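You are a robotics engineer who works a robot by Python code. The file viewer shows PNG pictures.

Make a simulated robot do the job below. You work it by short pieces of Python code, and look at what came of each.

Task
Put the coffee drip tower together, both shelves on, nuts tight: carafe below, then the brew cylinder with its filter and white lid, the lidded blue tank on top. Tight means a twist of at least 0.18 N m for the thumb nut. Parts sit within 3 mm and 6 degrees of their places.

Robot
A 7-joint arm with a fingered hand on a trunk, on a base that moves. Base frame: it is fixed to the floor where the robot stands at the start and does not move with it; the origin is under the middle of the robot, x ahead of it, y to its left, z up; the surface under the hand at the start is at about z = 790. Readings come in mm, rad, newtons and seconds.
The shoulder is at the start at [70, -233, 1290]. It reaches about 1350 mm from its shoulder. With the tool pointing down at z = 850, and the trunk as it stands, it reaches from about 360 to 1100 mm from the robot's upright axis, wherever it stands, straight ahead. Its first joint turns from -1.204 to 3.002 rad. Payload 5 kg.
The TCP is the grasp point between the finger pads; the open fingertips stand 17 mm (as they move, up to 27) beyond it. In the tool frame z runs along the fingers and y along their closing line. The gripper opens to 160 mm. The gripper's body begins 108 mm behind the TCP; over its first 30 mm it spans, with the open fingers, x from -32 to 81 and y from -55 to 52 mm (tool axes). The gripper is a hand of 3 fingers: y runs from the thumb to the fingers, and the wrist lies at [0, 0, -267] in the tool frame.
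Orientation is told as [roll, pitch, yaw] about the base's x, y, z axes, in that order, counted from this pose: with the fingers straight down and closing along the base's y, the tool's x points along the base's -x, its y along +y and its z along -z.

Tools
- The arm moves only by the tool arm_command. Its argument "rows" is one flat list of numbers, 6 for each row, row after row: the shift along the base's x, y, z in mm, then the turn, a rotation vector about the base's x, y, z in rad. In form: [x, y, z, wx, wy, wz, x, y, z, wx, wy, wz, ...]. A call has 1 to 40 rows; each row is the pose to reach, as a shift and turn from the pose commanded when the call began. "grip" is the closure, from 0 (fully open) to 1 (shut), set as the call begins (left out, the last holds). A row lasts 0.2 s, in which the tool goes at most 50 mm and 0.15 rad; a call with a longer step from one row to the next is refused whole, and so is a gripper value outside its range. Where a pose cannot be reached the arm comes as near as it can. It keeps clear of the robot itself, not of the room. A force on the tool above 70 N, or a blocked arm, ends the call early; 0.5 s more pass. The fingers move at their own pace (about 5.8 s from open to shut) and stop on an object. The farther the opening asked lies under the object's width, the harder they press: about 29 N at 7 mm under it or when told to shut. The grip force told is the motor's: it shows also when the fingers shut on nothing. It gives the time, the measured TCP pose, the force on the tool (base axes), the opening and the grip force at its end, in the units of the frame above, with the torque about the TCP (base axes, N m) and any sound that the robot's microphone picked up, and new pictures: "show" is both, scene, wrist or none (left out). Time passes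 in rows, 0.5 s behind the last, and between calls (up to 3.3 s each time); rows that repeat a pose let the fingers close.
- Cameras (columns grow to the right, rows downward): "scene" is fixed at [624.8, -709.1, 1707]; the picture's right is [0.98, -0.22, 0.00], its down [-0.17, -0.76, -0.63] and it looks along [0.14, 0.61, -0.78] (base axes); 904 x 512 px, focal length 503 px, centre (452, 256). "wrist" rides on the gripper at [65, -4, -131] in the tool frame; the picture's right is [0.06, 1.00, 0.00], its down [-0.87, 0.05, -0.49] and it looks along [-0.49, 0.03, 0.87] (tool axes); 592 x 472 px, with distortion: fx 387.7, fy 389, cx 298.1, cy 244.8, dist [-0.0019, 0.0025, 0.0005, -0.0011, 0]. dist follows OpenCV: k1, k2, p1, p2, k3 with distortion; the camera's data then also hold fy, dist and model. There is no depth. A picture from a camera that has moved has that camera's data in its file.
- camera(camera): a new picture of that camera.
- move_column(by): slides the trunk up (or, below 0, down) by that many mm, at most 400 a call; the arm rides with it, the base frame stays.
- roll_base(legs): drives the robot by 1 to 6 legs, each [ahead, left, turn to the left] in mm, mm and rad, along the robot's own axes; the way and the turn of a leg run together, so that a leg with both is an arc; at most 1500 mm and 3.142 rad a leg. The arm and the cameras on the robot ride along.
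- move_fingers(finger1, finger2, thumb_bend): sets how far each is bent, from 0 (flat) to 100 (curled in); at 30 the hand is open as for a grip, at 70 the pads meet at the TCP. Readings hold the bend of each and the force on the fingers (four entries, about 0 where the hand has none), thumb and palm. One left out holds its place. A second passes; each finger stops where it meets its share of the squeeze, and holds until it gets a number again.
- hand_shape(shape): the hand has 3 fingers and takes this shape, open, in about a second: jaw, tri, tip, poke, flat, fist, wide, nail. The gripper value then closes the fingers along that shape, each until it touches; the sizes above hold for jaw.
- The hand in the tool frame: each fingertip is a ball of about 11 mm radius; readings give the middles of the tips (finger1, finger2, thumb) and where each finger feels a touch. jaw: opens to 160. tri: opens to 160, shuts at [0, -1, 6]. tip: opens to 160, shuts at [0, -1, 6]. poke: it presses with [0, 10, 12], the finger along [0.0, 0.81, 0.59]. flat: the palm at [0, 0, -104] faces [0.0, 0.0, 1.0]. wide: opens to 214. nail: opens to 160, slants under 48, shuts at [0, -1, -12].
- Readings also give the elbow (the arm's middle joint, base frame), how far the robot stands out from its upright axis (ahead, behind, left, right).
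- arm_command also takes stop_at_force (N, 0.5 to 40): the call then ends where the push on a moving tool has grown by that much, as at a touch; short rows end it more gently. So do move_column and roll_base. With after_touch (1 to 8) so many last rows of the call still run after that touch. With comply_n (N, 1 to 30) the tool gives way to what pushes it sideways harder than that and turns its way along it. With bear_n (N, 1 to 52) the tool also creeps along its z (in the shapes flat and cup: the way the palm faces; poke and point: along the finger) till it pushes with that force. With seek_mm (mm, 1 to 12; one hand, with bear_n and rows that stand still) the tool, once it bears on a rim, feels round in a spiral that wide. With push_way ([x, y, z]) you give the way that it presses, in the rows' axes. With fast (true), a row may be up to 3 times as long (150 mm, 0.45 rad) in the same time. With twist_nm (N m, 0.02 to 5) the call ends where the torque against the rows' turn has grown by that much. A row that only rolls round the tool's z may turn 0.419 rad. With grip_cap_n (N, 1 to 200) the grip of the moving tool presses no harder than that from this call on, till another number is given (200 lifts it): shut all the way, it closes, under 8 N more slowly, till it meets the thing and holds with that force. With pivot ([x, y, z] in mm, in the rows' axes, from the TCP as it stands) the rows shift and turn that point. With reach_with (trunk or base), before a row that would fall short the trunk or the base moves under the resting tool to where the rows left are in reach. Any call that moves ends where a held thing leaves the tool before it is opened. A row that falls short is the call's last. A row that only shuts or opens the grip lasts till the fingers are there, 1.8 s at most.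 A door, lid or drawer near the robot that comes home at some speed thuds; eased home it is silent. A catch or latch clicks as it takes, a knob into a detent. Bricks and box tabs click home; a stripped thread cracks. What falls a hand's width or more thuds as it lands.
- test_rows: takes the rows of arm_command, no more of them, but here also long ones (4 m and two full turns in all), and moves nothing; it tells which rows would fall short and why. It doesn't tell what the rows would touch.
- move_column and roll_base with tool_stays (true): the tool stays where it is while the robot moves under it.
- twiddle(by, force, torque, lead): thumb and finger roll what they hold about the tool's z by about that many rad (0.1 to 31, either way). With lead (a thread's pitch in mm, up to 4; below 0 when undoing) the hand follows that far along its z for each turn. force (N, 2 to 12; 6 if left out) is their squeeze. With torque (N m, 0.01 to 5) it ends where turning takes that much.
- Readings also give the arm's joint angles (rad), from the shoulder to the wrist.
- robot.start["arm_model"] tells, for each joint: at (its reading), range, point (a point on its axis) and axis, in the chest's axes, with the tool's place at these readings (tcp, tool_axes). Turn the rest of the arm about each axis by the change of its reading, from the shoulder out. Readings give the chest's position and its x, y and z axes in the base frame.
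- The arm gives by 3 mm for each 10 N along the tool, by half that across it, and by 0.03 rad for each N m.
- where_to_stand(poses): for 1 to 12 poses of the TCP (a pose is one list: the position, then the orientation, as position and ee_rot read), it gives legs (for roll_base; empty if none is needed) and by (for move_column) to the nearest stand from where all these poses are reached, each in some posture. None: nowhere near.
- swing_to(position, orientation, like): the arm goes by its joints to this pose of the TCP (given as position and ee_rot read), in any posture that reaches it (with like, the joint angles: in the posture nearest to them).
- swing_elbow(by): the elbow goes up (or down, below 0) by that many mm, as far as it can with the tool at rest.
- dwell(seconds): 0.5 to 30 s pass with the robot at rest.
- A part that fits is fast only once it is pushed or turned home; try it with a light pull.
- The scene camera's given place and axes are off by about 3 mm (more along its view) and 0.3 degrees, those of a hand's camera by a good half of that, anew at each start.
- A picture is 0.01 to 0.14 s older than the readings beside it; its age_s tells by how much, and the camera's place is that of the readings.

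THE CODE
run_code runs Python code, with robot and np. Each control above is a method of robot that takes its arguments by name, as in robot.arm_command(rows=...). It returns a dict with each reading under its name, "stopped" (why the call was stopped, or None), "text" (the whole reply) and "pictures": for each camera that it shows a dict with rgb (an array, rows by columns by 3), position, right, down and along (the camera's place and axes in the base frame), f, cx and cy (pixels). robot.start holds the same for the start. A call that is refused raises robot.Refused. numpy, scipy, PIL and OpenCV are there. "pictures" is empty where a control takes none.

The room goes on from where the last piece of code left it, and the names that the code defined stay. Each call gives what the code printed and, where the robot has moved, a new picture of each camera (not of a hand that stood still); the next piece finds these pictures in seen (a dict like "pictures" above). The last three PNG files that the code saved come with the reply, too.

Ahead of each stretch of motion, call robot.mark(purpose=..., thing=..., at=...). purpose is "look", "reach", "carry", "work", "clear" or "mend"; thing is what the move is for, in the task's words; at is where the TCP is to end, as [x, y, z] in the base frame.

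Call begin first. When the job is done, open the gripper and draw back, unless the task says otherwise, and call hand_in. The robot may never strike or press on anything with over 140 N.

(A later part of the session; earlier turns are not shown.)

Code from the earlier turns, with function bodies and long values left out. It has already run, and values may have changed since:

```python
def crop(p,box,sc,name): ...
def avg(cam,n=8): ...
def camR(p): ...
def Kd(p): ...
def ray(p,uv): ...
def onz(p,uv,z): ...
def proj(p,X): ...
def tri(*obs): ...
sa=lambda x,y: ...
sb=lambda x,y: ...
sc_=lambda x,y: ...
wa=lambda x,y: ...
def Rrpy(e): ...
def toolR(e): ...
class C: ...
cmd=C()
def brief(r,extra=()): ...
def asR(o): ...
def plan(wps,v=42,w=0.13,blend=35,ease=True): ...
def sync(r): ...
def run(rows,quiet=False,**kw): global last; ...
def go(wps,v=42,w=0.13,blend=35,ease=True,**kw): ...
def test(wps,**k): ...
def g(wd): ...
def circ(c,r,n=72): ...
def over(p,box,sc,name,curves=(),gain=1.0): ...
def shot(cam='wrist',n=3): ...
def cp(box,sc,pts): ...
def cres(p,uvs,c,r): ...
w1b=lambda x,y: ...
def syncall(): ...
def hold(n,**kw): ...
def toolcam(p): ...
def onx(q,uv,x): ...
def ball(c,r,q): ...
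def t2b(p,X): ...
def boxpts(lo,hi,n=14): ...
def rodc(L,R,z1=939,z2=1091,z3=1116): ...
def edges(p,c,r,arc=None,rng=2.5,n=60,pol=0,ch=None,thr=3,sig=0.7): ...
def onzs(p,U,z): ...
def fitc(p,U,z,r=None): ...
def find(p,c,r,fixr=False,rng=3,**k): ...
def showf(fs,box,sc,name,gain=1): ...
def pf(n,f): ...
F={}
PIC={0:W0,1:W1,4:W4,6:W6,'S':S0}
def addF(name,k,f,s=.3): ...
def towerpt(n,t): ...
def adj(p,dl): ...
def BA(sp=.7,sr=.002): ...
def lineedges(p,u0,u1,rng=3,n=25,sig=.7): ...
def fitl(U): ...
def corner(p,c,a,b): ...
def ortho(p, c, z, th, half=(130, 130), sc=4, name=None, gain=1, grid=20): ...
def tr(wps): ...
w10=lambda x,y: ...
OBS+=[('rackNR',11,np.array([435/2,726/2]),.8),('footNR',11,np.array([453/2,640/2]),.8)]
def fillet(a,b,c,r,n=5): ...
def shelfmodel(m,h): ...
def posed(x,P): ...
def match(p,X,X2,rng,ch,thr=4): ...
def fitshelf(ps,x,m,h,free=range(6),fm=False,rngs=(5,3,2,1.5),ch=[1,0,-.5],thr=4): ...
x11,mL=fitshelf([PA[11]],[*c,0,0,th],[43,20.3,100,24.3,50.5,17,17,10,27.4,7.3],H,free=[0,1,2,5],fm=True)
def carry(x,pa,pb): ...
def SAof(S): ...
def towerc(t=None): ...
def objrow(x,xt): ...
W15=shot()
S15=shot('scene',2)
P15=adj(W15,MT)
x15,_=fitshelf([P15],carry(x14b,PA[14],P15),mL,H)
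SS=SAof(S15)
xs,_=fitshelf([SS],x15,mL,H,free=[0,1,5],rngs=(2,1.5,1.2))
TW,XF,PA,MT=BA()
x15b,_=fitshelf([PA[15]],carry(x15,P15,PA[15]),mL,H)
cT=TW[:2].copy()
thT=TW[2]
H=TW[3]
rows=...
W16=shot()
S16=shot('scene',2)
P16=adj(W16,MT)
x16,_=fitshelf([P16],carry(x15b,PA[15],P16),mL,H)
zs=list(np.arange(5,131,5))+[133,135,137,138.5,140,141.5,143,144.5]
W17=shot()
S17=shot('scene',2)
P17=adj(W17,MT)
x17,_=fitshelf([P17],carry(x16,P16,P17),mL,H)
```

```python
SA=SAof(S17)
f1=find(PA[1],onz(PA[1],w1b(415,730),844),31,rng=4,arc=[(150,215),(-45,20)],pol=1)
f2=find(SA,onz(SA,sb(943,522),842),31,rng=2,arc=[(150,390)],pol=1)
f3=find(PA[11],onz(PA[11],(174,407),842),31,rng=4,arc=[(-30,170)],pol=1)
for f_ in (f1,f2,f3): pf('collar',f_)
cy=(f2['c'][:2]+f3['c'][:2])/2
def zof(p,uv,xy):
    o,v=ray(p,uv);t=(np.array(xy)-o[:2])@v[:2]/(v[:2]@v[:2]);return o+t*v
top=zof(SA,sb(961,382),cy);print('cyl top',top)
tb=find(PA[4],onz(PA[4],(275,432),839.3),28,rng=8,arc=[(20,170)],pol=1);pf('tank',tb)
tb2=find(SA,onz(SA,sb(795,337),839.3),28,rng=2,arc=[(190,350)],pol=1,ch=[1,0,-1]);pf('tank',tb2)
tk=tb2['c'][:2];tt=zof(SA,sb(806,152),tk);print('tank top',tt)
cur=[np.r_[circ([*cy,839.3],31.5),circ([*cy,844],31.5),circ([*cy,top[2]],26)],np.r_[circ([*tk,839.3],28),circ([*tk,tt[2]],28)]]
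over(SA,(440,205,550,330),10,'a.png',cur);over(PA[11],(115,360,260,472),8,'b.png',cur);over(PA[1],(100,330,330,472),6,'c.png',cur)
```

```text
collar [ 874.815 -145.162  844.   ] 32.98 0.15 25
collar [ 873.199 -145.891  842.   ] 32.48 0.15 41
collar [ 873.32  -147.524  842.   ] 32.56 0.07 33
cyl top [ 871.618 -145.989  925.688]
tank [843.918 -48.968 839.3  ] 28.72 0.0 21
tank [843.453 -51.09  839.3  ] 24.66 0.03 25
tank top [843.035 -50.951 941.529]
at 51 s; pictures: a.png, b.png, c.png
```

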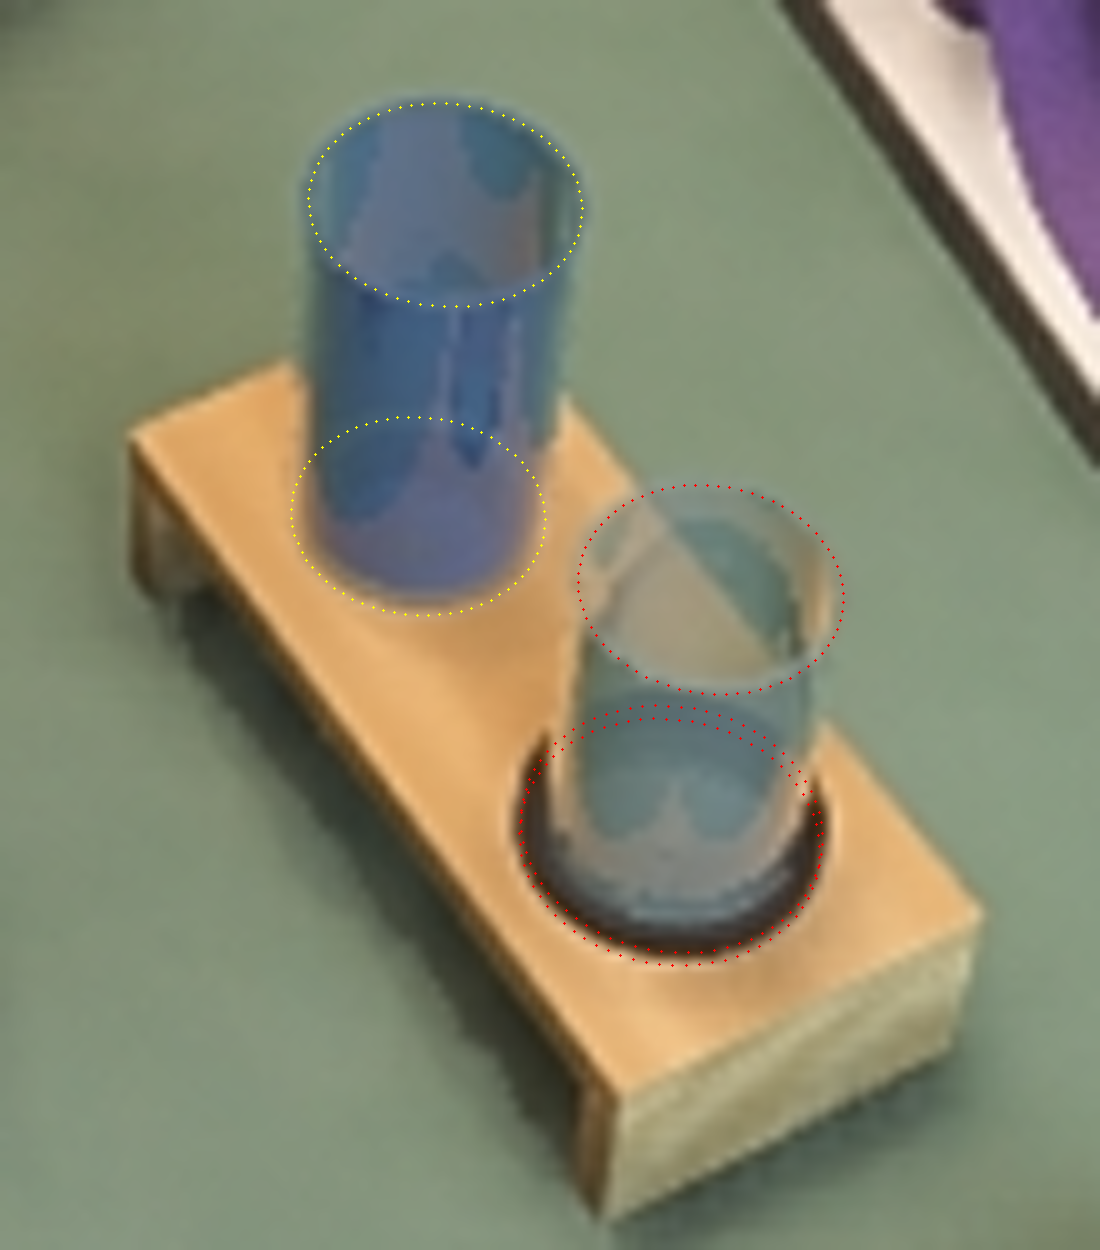

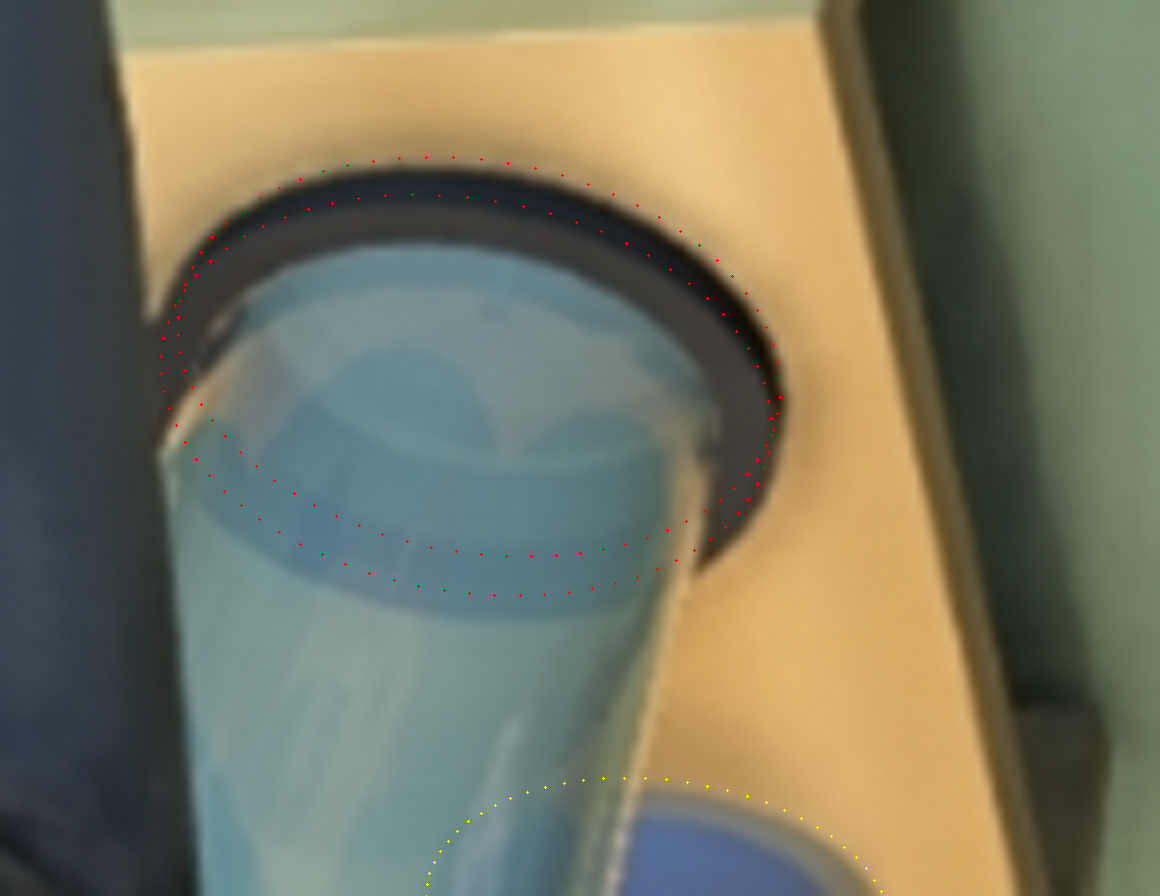

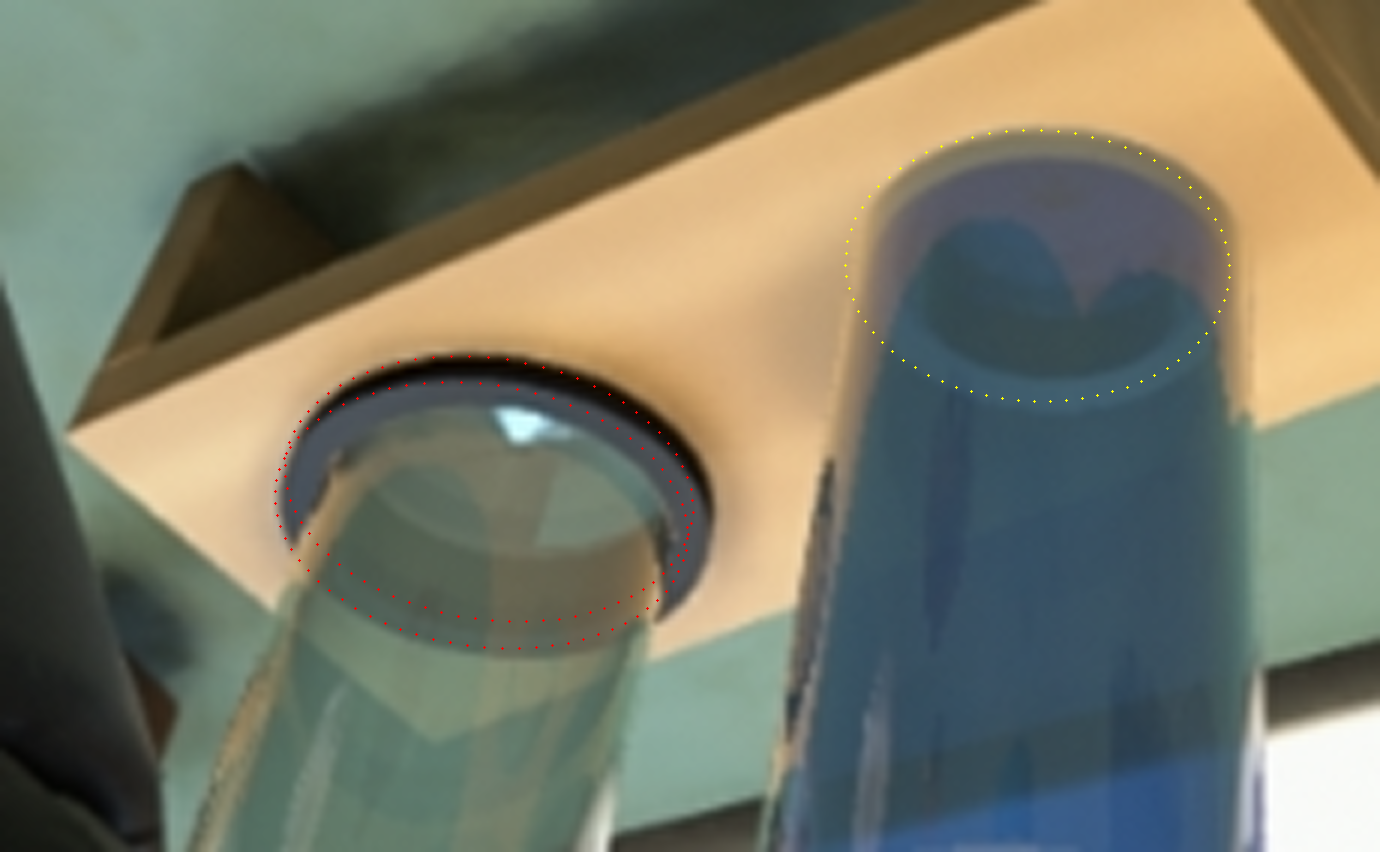

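```python
robot.mark(purpose='clear',thing='lower shelf',at=[693,242,1130])
syncall()
r=hold(1,grip=g(28))
robot.mark(purpose='reach',thing='brew cylinder',at=[873,-145,903])
syncall()
rows=plan([((693,241.7,1000),2.1),((680,233,1185),2.1),((850,-100,1160),1.75),((873.5,-145,985),1.7)],blend=65,v=44)
print((rows[:,:3]+cmd.p).round(0)[:12])
r=run(rows,grip=g(72))
W18=shot();S18=shot('scene',2);P18=adj(W18,MT)
cy=np.array([873.5,-145])
over(P18,(170,40,430,300),4,'a.png',[circ([*cy,845],32),circ([*cy,925],26.5)])
crop(S18,(340,50,470,230),6,'b.png')
```

```text
{'time': 51.9, 'position': [692.7, 242.0, 941.8], 'ee_rot': [0.009, 0.017, 2.095], 'ft_force': [0.7, 0.4, 0.4], 'wrist_torque': [0.0, -0.02, 0.0], 'grip_width': 28.5, 'finger_force': 0.2, 'stopped': None}
   cmd [693.1 241.7 942.3] [0.007, 0.015, 2.095]
[[ 693.  242.  958.]
 [ 693.  241.  992.]
 [ 690.  240. 1033.]
 [ 688.  238. 1075.]
 [ 685.  236. 1117.]
 [ 686.  227. 1157.]
 [ 699.  197. 1179.]
 [ 718.  160. 1179.]
 [ 736.  122. 1177.]
 [ 755.   85. 1174.]
 [ 774.   48. 1171.]
 [ 793.   11. 1168.]]
{'time': 56.4, 'position': [875.1, -144.6, 986.3], 'ee_rot': [-0.002, -0.002, 1.705], 'ft_force': [0.2, 0.4, -0.3], 'wrist_torque': [-0.03, -0.05, 0.01], 'grip_width': 71.0, 'finger_force': 0.0, 'stopped': None}
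   cmd [ 873.5 -145.   985. ] [0.0, 0.0, 1.7]
at 56 s; pictures: scene, wrist, a.png, b.png
```

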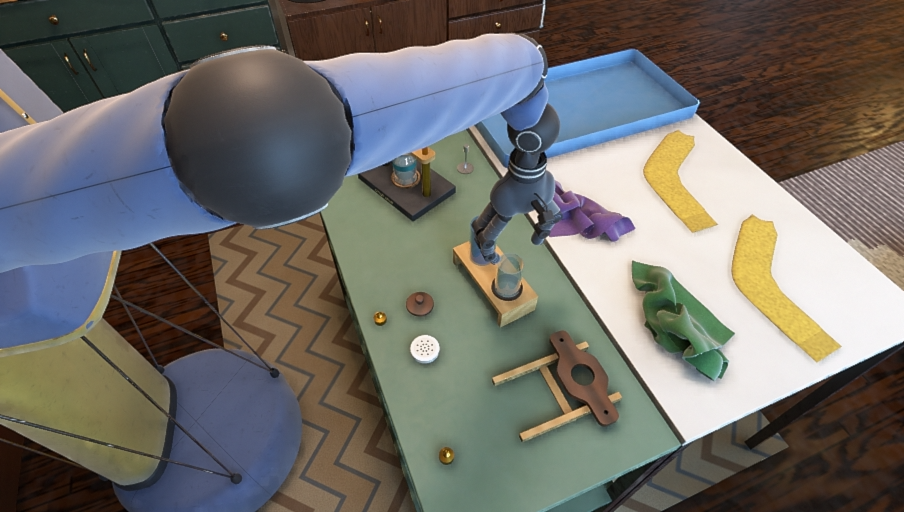

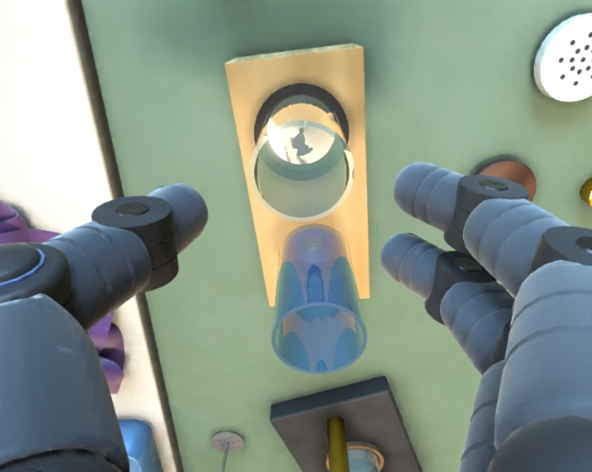

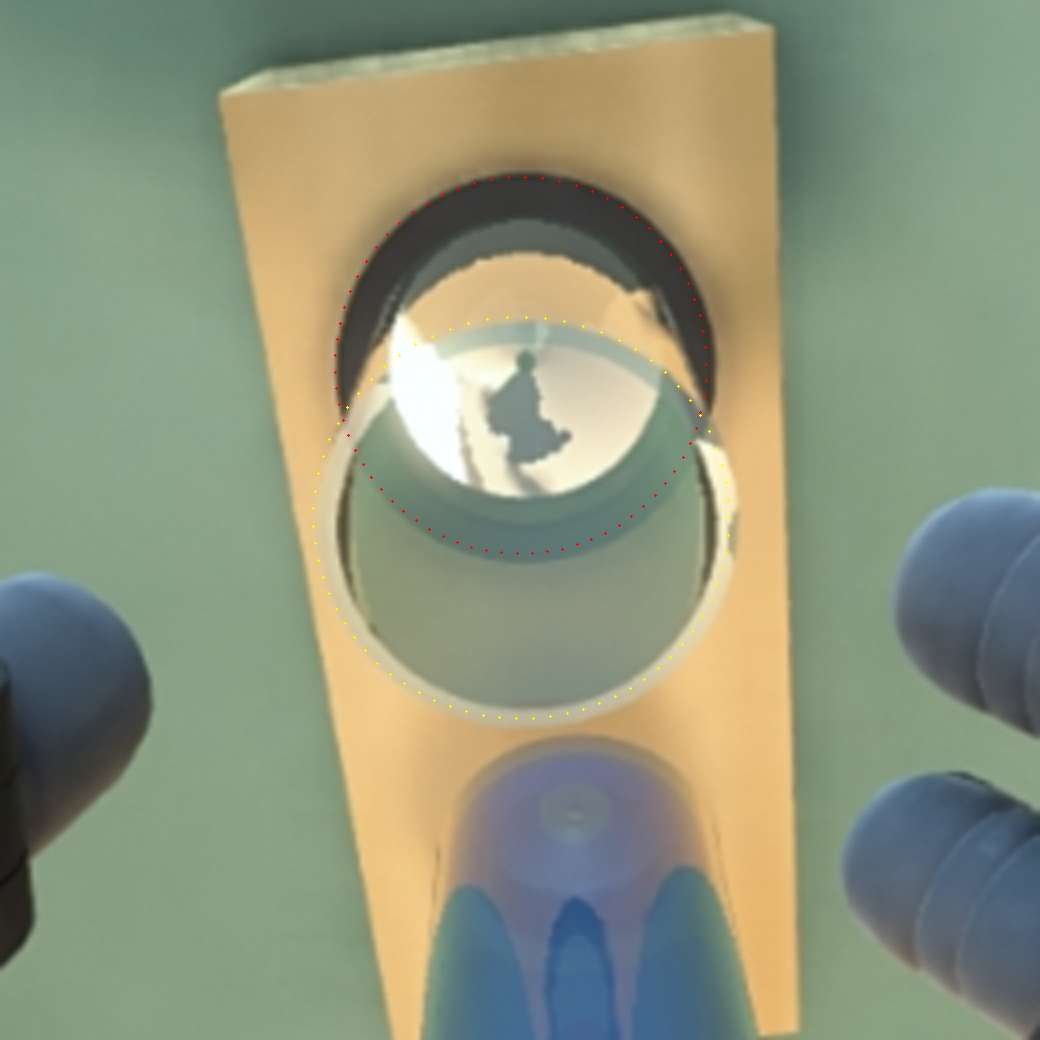

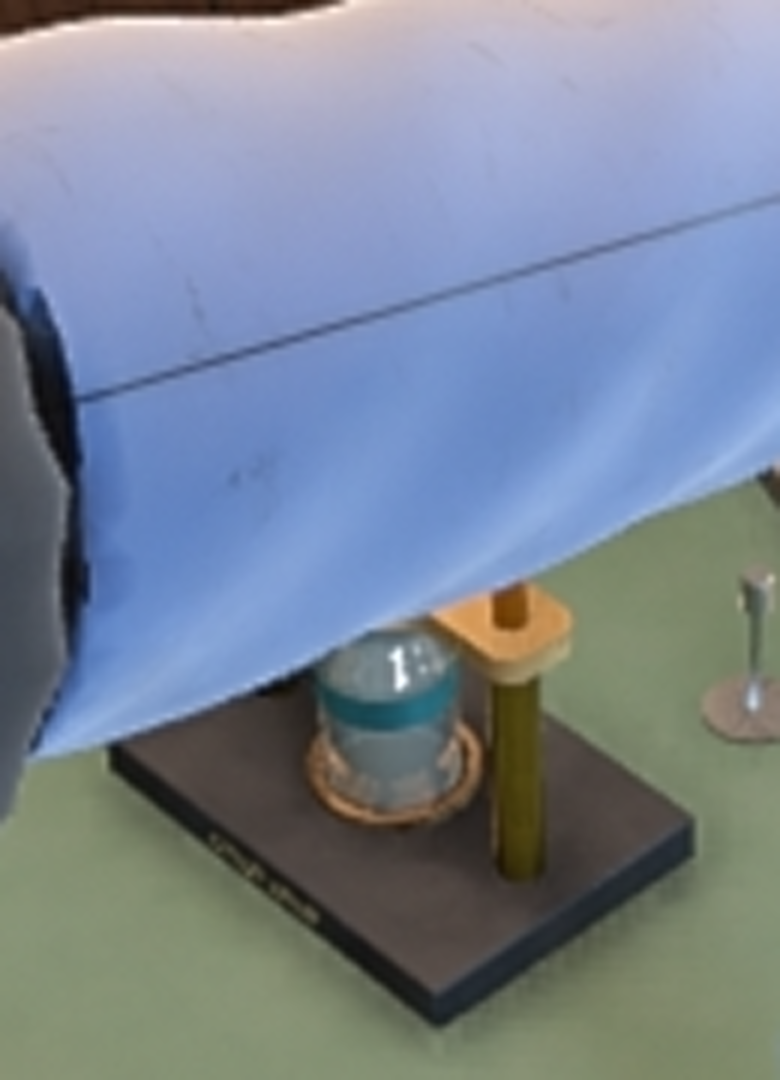

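```python
fr=find(P18,onz(P18,(170+525/4,40+525/4),926),26.8,rng=2,arc=[(160,380)],pol=0);pf('rim',fr)
fi=find(P18,fr['c'],24,rng=2,arc=[(215,325)],pol=1);pf('rim in',fi)
fc=find(P18,[*cy,844],32,rng=3,arc=[(-10,190)],pol=1);pf('collar',fc)
ft=find(P18,onz(P18,(320,338),941),28.5,rng=4,arc=[(170,370)]);pf('tank rim',ft)
syncall()
cy=np.array([873.3,-144.7])
r=go([((*cy,945),1.7),((*cy,901),1.7)],v=26)
W19=shot();P19=adj(W19,MT)
over(P19,(130,80,480,430),3,'a.png',[circ([*cy,845],32),circ([*cy,926],26.8)])
```

```text
rim [ 873.507 -146.712  926.   ] 26.28 0.17 30
Traceback (most recent call last):
  File "code37", line 3, in <module>
    fi=find(P18,fr['c'],24,rng=2,arc=[(215,325)],pol=1);pf('rim in',fi)
  File "code14", line 27, in find
    U=edges(p,c,r,rng=g_,**k); c,r,e=fitc(p,U,c[2],r if fixr else None)
                                     ~~~~^^^^^^^^^^^^^^^^^^^^^^^^^^^^^^
  File "code14", line 21, in fitc
    X=onzs(p,U,z)[:,:2]; A=np.c_[2*X,np.ones(len(X))]; s=np.linalg.lstsq(A,(X**2).sum(1),rcond=None)[0]; c0=s[:2]; r0=np.sqrt(s[2]+c0@c0)
      ~~~~^^^^^^^
  File "code14", line 18, in onzs
    K,d=Kd(p); x=cv2.undistortPoints(np.array(U,float).reshape(-1,1,2),K,d).reshape(-1,2)
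                 ~~~~~~~~~~~~~~~~~~~^^^^^^^^^^^^^^^^^^^^^^^^^^^^^^^^^^^^^^^
cv2.error: OpenCV(4.12.0) /io/opencv/modules/calib3d/src/undistort.dispatch.cpp:347: error: (-215:Assertion failed) CV_IS_MAT(_src) && CV_IS_MAT(_dst) && (_src->rows == 1 || _src->cols == 1) && (_dst->rows == 1 || _dst->cols == 1) && _src->cols + _src->rows - 1 == _dst->rows + _dst->cols - 1 && (CV_MAT_TYPE(_src->type) == CV_32FC2 || CV_MAT_TYPE(_src->type) == CV_64FC2) && (CV_MAT_TYPE(_dst->type) == CV_32FC2 || CV_MAT_TYPE(_dst->type) == CV_64FC2) in function 'cvUndistortPointsInternal'
at 56 s; pictures: none, as the robot has not moved
```

```python
def find(p,c,r,fixr=False,rng=3,**k):
    c=np.array(c,float);U=proj(p,circ(c,r,4));e=99.
    for g_ in (rng,1.8):
        V=edges(p,c,r,rng=g_,**k)
        if len(V)<5: break
        U=V;c,r,e=fitc(p,U,c[2],r if fixr else None)
    return dict(c=c,r=r,e=e,U=U,p=p)
print(fitc(P18,cp((170,40),4,[(530,322),(313,520),(737,510),(525,727),(380,670),(680,660)]),926))
fc=find(P18,[*cy,844],32,rng=3,arc=[(-10,190)],pol=1);pf('collar',fc)
ft=find(P18,onz(P18,(320,338),941),28.5,rng=4,arc=[(170,370)]);pf('tank rim',ft)
syncall()
cy=np.array([873.3,-144.7])
r=go([((*cy,945),1.7),((*cy,901),1.7)],v=26)
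W19=shot();P19=adj(W19,MT)
over(P19,(130,80,480,430),3,'a.png',[circ([*cy,845],32),circ([*cy,926],26.8)])
```

```text
(array([ 872.952, -144.592,  926.   ]), np.float64(26.74478720709949), 0.10658371879893735)
collar [ 872.59  -144.758  844.   ] 32.8 0.11 33
tank rim [842.928 -50.368 941.   ] 28.68 0.06 35
{'time': 58.1, 'position': [872.1, -143.8, 899.8], 'ee_rot': [0.0, 0.0, 1.705], 'ft_force': [0.4, 0.2, -0.3], 'wrist_torque': [-0.02, -0.01, 0.01], 'grip_width': 71.0, 'finger_force': 0.1, 'stopped': None}
   cmd [ 873.3 -144.7  901. ] [0.0, 0.0, 1.7]
at 58 s; pictures: scene, wrist, a.png
```

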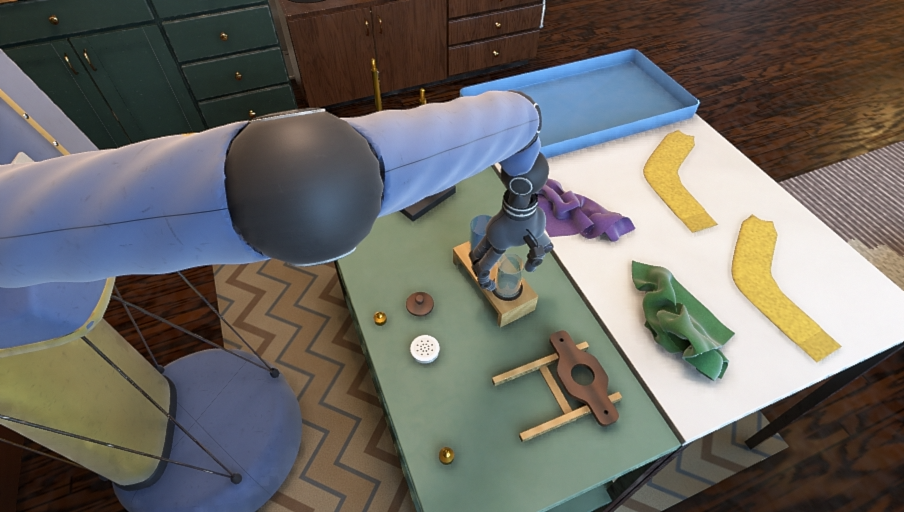

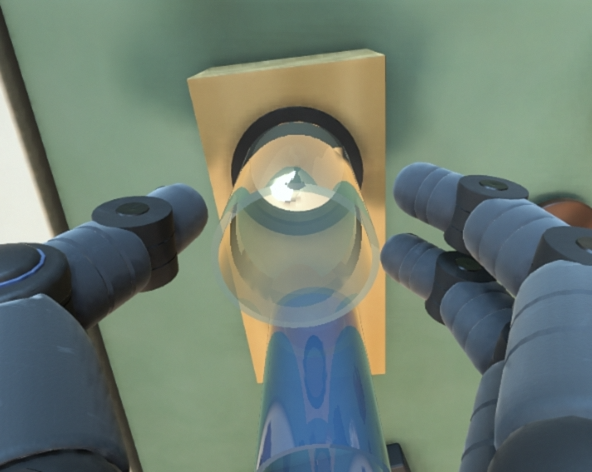

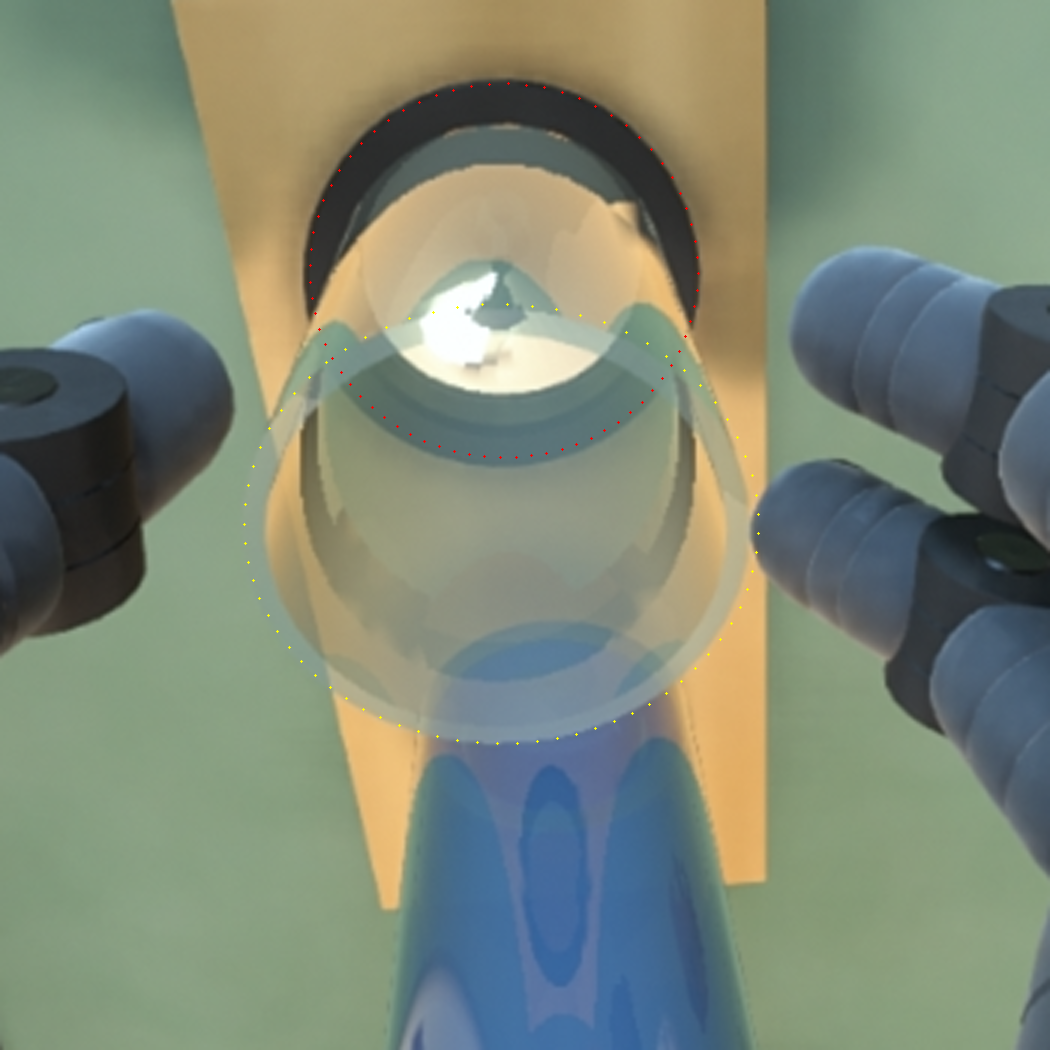

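```python
syncall()
r=run([[2.0,-0.3,0,0,0,0]]*6,grip=g(36),grip_cap_n=16)
print(r['fingertips'],r.get('touch'),r['finger forces'])
W20=shot();P20=adj(W20,MT)
over(P20,(130,80,480,430),3,'a.png',[circ([*cy,844],32.7),circ([*cy,926],26.8)])
```

```text
{'time': 59.3, 'position': [874.8, -144.1, 899.7], 'ee_rot': [0.0, 0.0, 1.703], 'ft_force': [0.0, 0.0, 0.3], 'wrist_torque': [0.0, -0.01, 0.0], 'grip_width': 46.7, 'finger_force': 15.8, 'stopped': None}
   cmd [ 874.1 -144.1  899.8] [0.0, 0.0, 1.705]
[[14.8, 33.3, 6.1], [-15.1, 33.3, 6.3], [0.3, -33.8, 4.4]] [[12.1, 27.2, 5.8], [-12.4, 25.9, 6.3], [-0.1, -24.0, 4.5]] [7.1, 7.0, 0.0, 0.0, 14.1, 0.0]
at 59 s; pictures: scene, wrist, a.png
```

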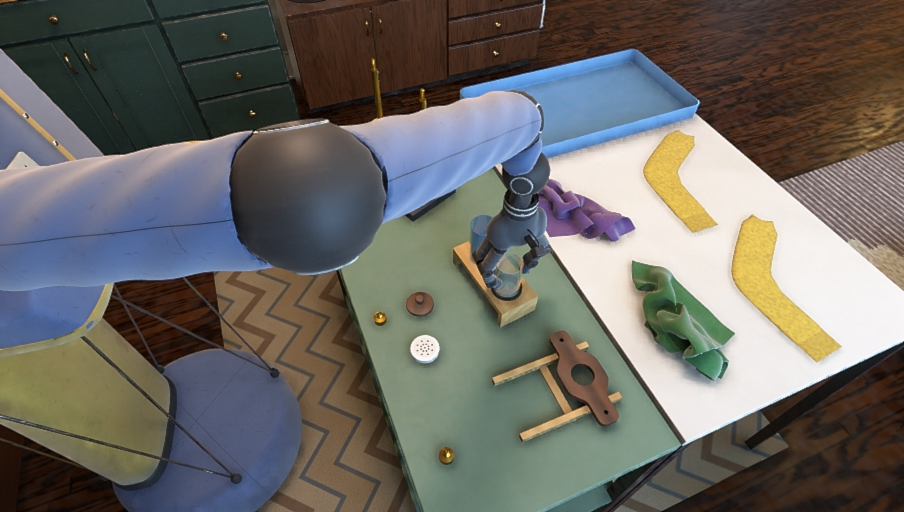

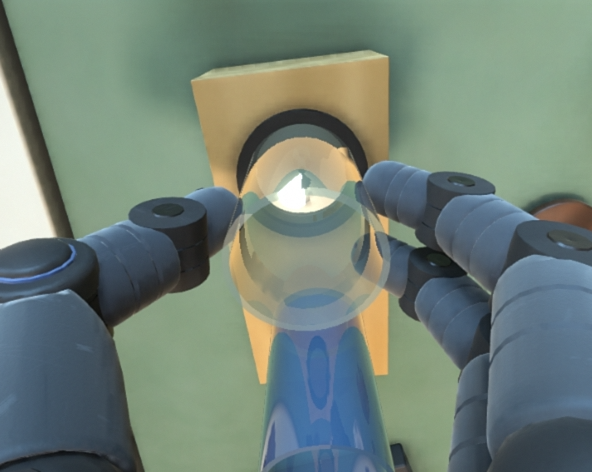

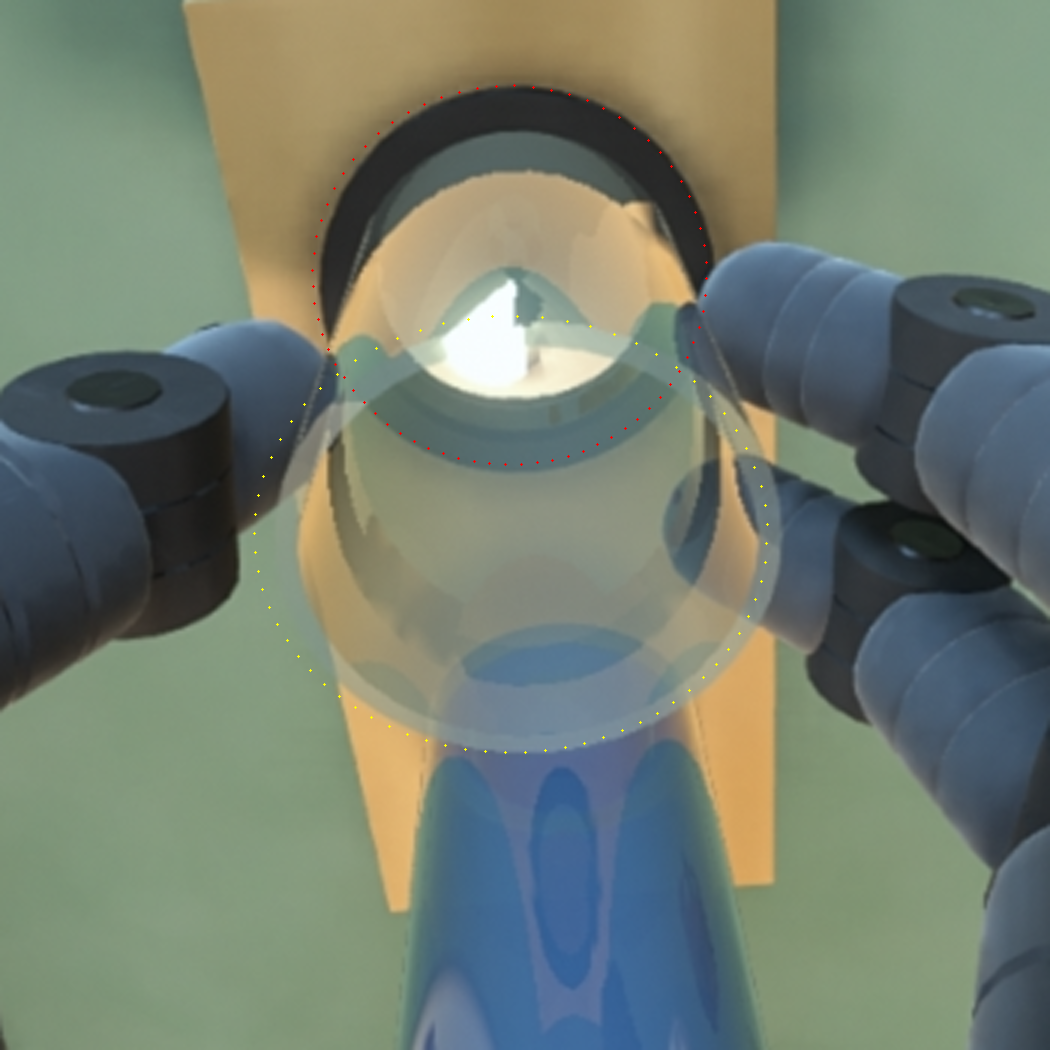

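```python
yw=1.9
ty=np.array([-np.sin(yw),np.cos(yw)])
tgt=cT-2.0*ty
robot.mark(purpose='carry',thing='brew cylinder',at=[float(tgt[0]),float(tgt[1]),1005])
syncall()
p0=cmd.p.copy()
pre=np.array([[0,0,z,0,0,0] for z in (5,14,30)],float)
cmd.p=p0+[0,0,30]
rows=plan([((*p0[:2],1090),1.703),((670,190,1155),yw),((*tgt,1140),yw),((*tgt,1075),yw)],blend=55)+[0,0,30,0,0,0]
cmd.p=p0; rows=np.vstack([pre,rows])
Pp=rows[:,:3]+p0
print('min rod dist',[np.linalg.norm(Pp[:,:2]-towerpt(n,TW)[:2],axis=1).min().round() for n in('tipL','tipR')]);print(Pp.round(0)[3:11])
r=run(rows)
W21=shot();S21=shot('scene',2);P21=adj(W21,MT)
x21,_=fitshelf([P21],[*cT,944.5,0,0,thT],mL,H)
dz=r['position'][2]-899.7
fc=find(P21,[*cT,844+dz],32.8,rng=6,arc=[(15,175)],pol=1,fixr=True);pf('collar',fc)
over(P21,(130,0,480,430),3,'a.png',[posed(x21,shelfmodel(mL,H)[0]),circ(fc['c'],32.8),circ([*fc['c'][:2],926+dz],26.7)])
crop(S21,(340,20,470,200),6,'b.png')
```

```text
min rod dist [np.float64(80.0), np.float64(74.0)]
[[ 875. -144.  946.]
 [ 875. -144.  979.]
 [ 875. -144. 1021.]
 [ 873. -141. 1062.]
 [ 858. -117. 1092.]
 [ 837.  -83. 1102.]
 [ 816.  -48. 1109.]
 [ 795.  -13. 1115.]]
{'time': 64.0, 'position': [724.8, 259.5, 1073.6], 'ee_rot': [0.003, 0.006, 1.896], 'ft_force': [-0.4, 0.0, -2.1], 'wrist_torque': [0.01, -0.03, 0.0], 'grip_width': 46.4, 'finger_force': 16.4, 'stopped': None}
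   cmd [ 724.253  260.661 1075.   ] [0.0, 0.0, 1.9]
n 119 med 0.103 pose [722.566 259.982 944.169] [0.0048, 0.0062, 0.5638]
collar [ 722.999  259.703 1017.9  ] 32.8 0.15 26
at 64 s; pictures: scene, wrist, a.png, b.png
```

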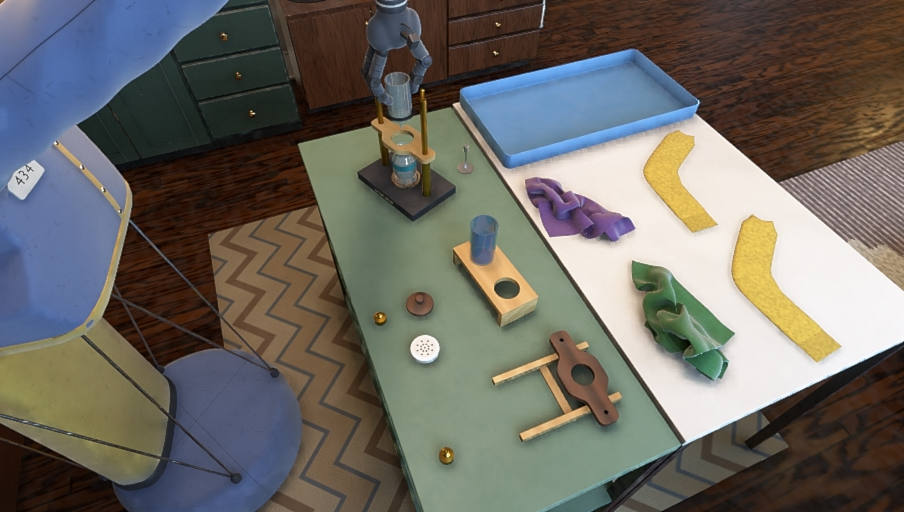

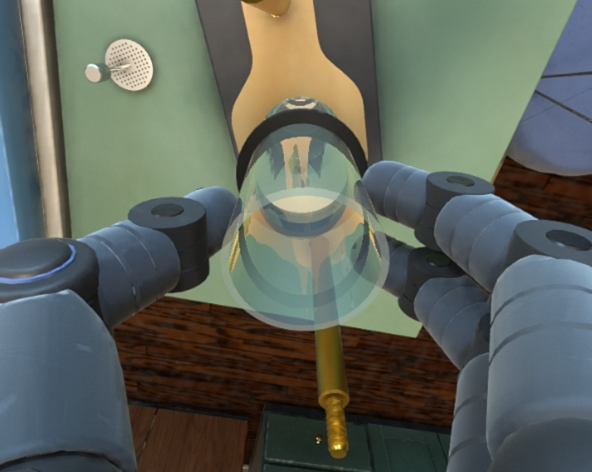

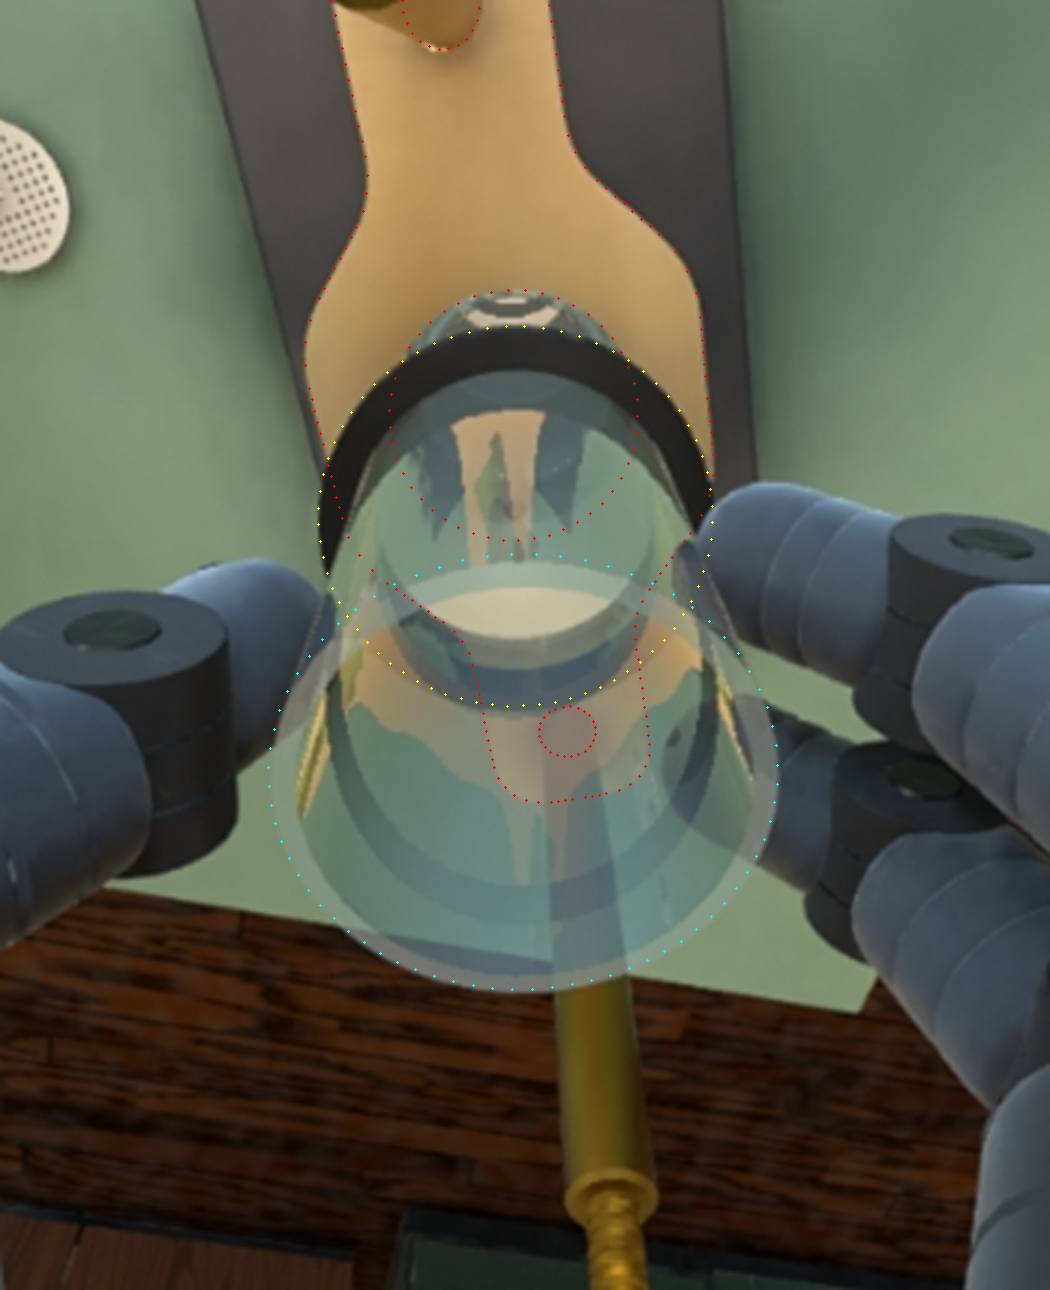

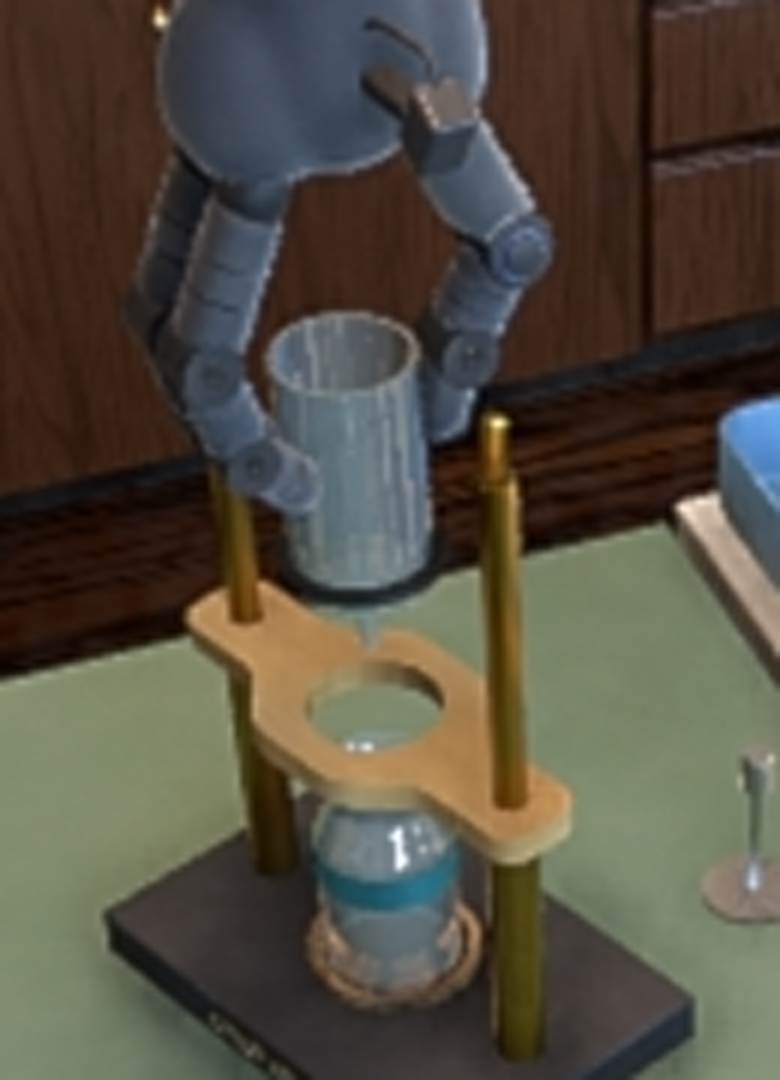

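```python
syncall()
zs=list(np.arange(5,61,5))+[63,65,67,68.5,70,71.5,73,74.5]
r=run([[-.3,.2,-z,0,0,0] for z in zs],stop_at_force=4)
W22=shot();S22=shot('scene',2);P22=adj(W22,MT)
x22,_=fitshelf([P22],x21,mL,H,free=[0,1,2,5])
dz=r['position'][2]-899.7
fc=find(P22,[*cT,844+dz],32.8,rng=6,arc=[(15,175)],pol=1,fixr=True);pf('collar',fc)
over(P22,(130,0,480,430),2,'a.png',[posed(x22,shelfmodel(mL,H)[0]),circ(fc['c'],32.8),circ([*fc['c'][:2],926+dz],26.7)])
crop(S22,(340,40,470,220),6,'b.png')
```

```text
{'time': 68.6, 'position': [724.2, 260.4, 1004.6], 'ee_rot': [0.003, 0.004, 1.896], 'ft_force': [-0.3, 0.3, 0.0], 'wrist_torque': [0.01, 0.03, -0.02], 'grip_width': 46.4, 'finger_force': 16.3, 'stopped': "stopped in row 20: the force on the tool changed by as much as was asked; the commanded pose now lies on the row's line, as far along as the tool got"}
   cmd [ 724.2  260.4 1004.6] [0.003, 0.006, 1.896]
n 117 med 0.197 pose [722.443 260.505 944.717] [0.0048, 0.0062, 0.5615]
collar [722.216 259.851 948.9  ] 32.8 0.1 26
at 69 s; pictures: scene, wrist, a.png, b.png
```

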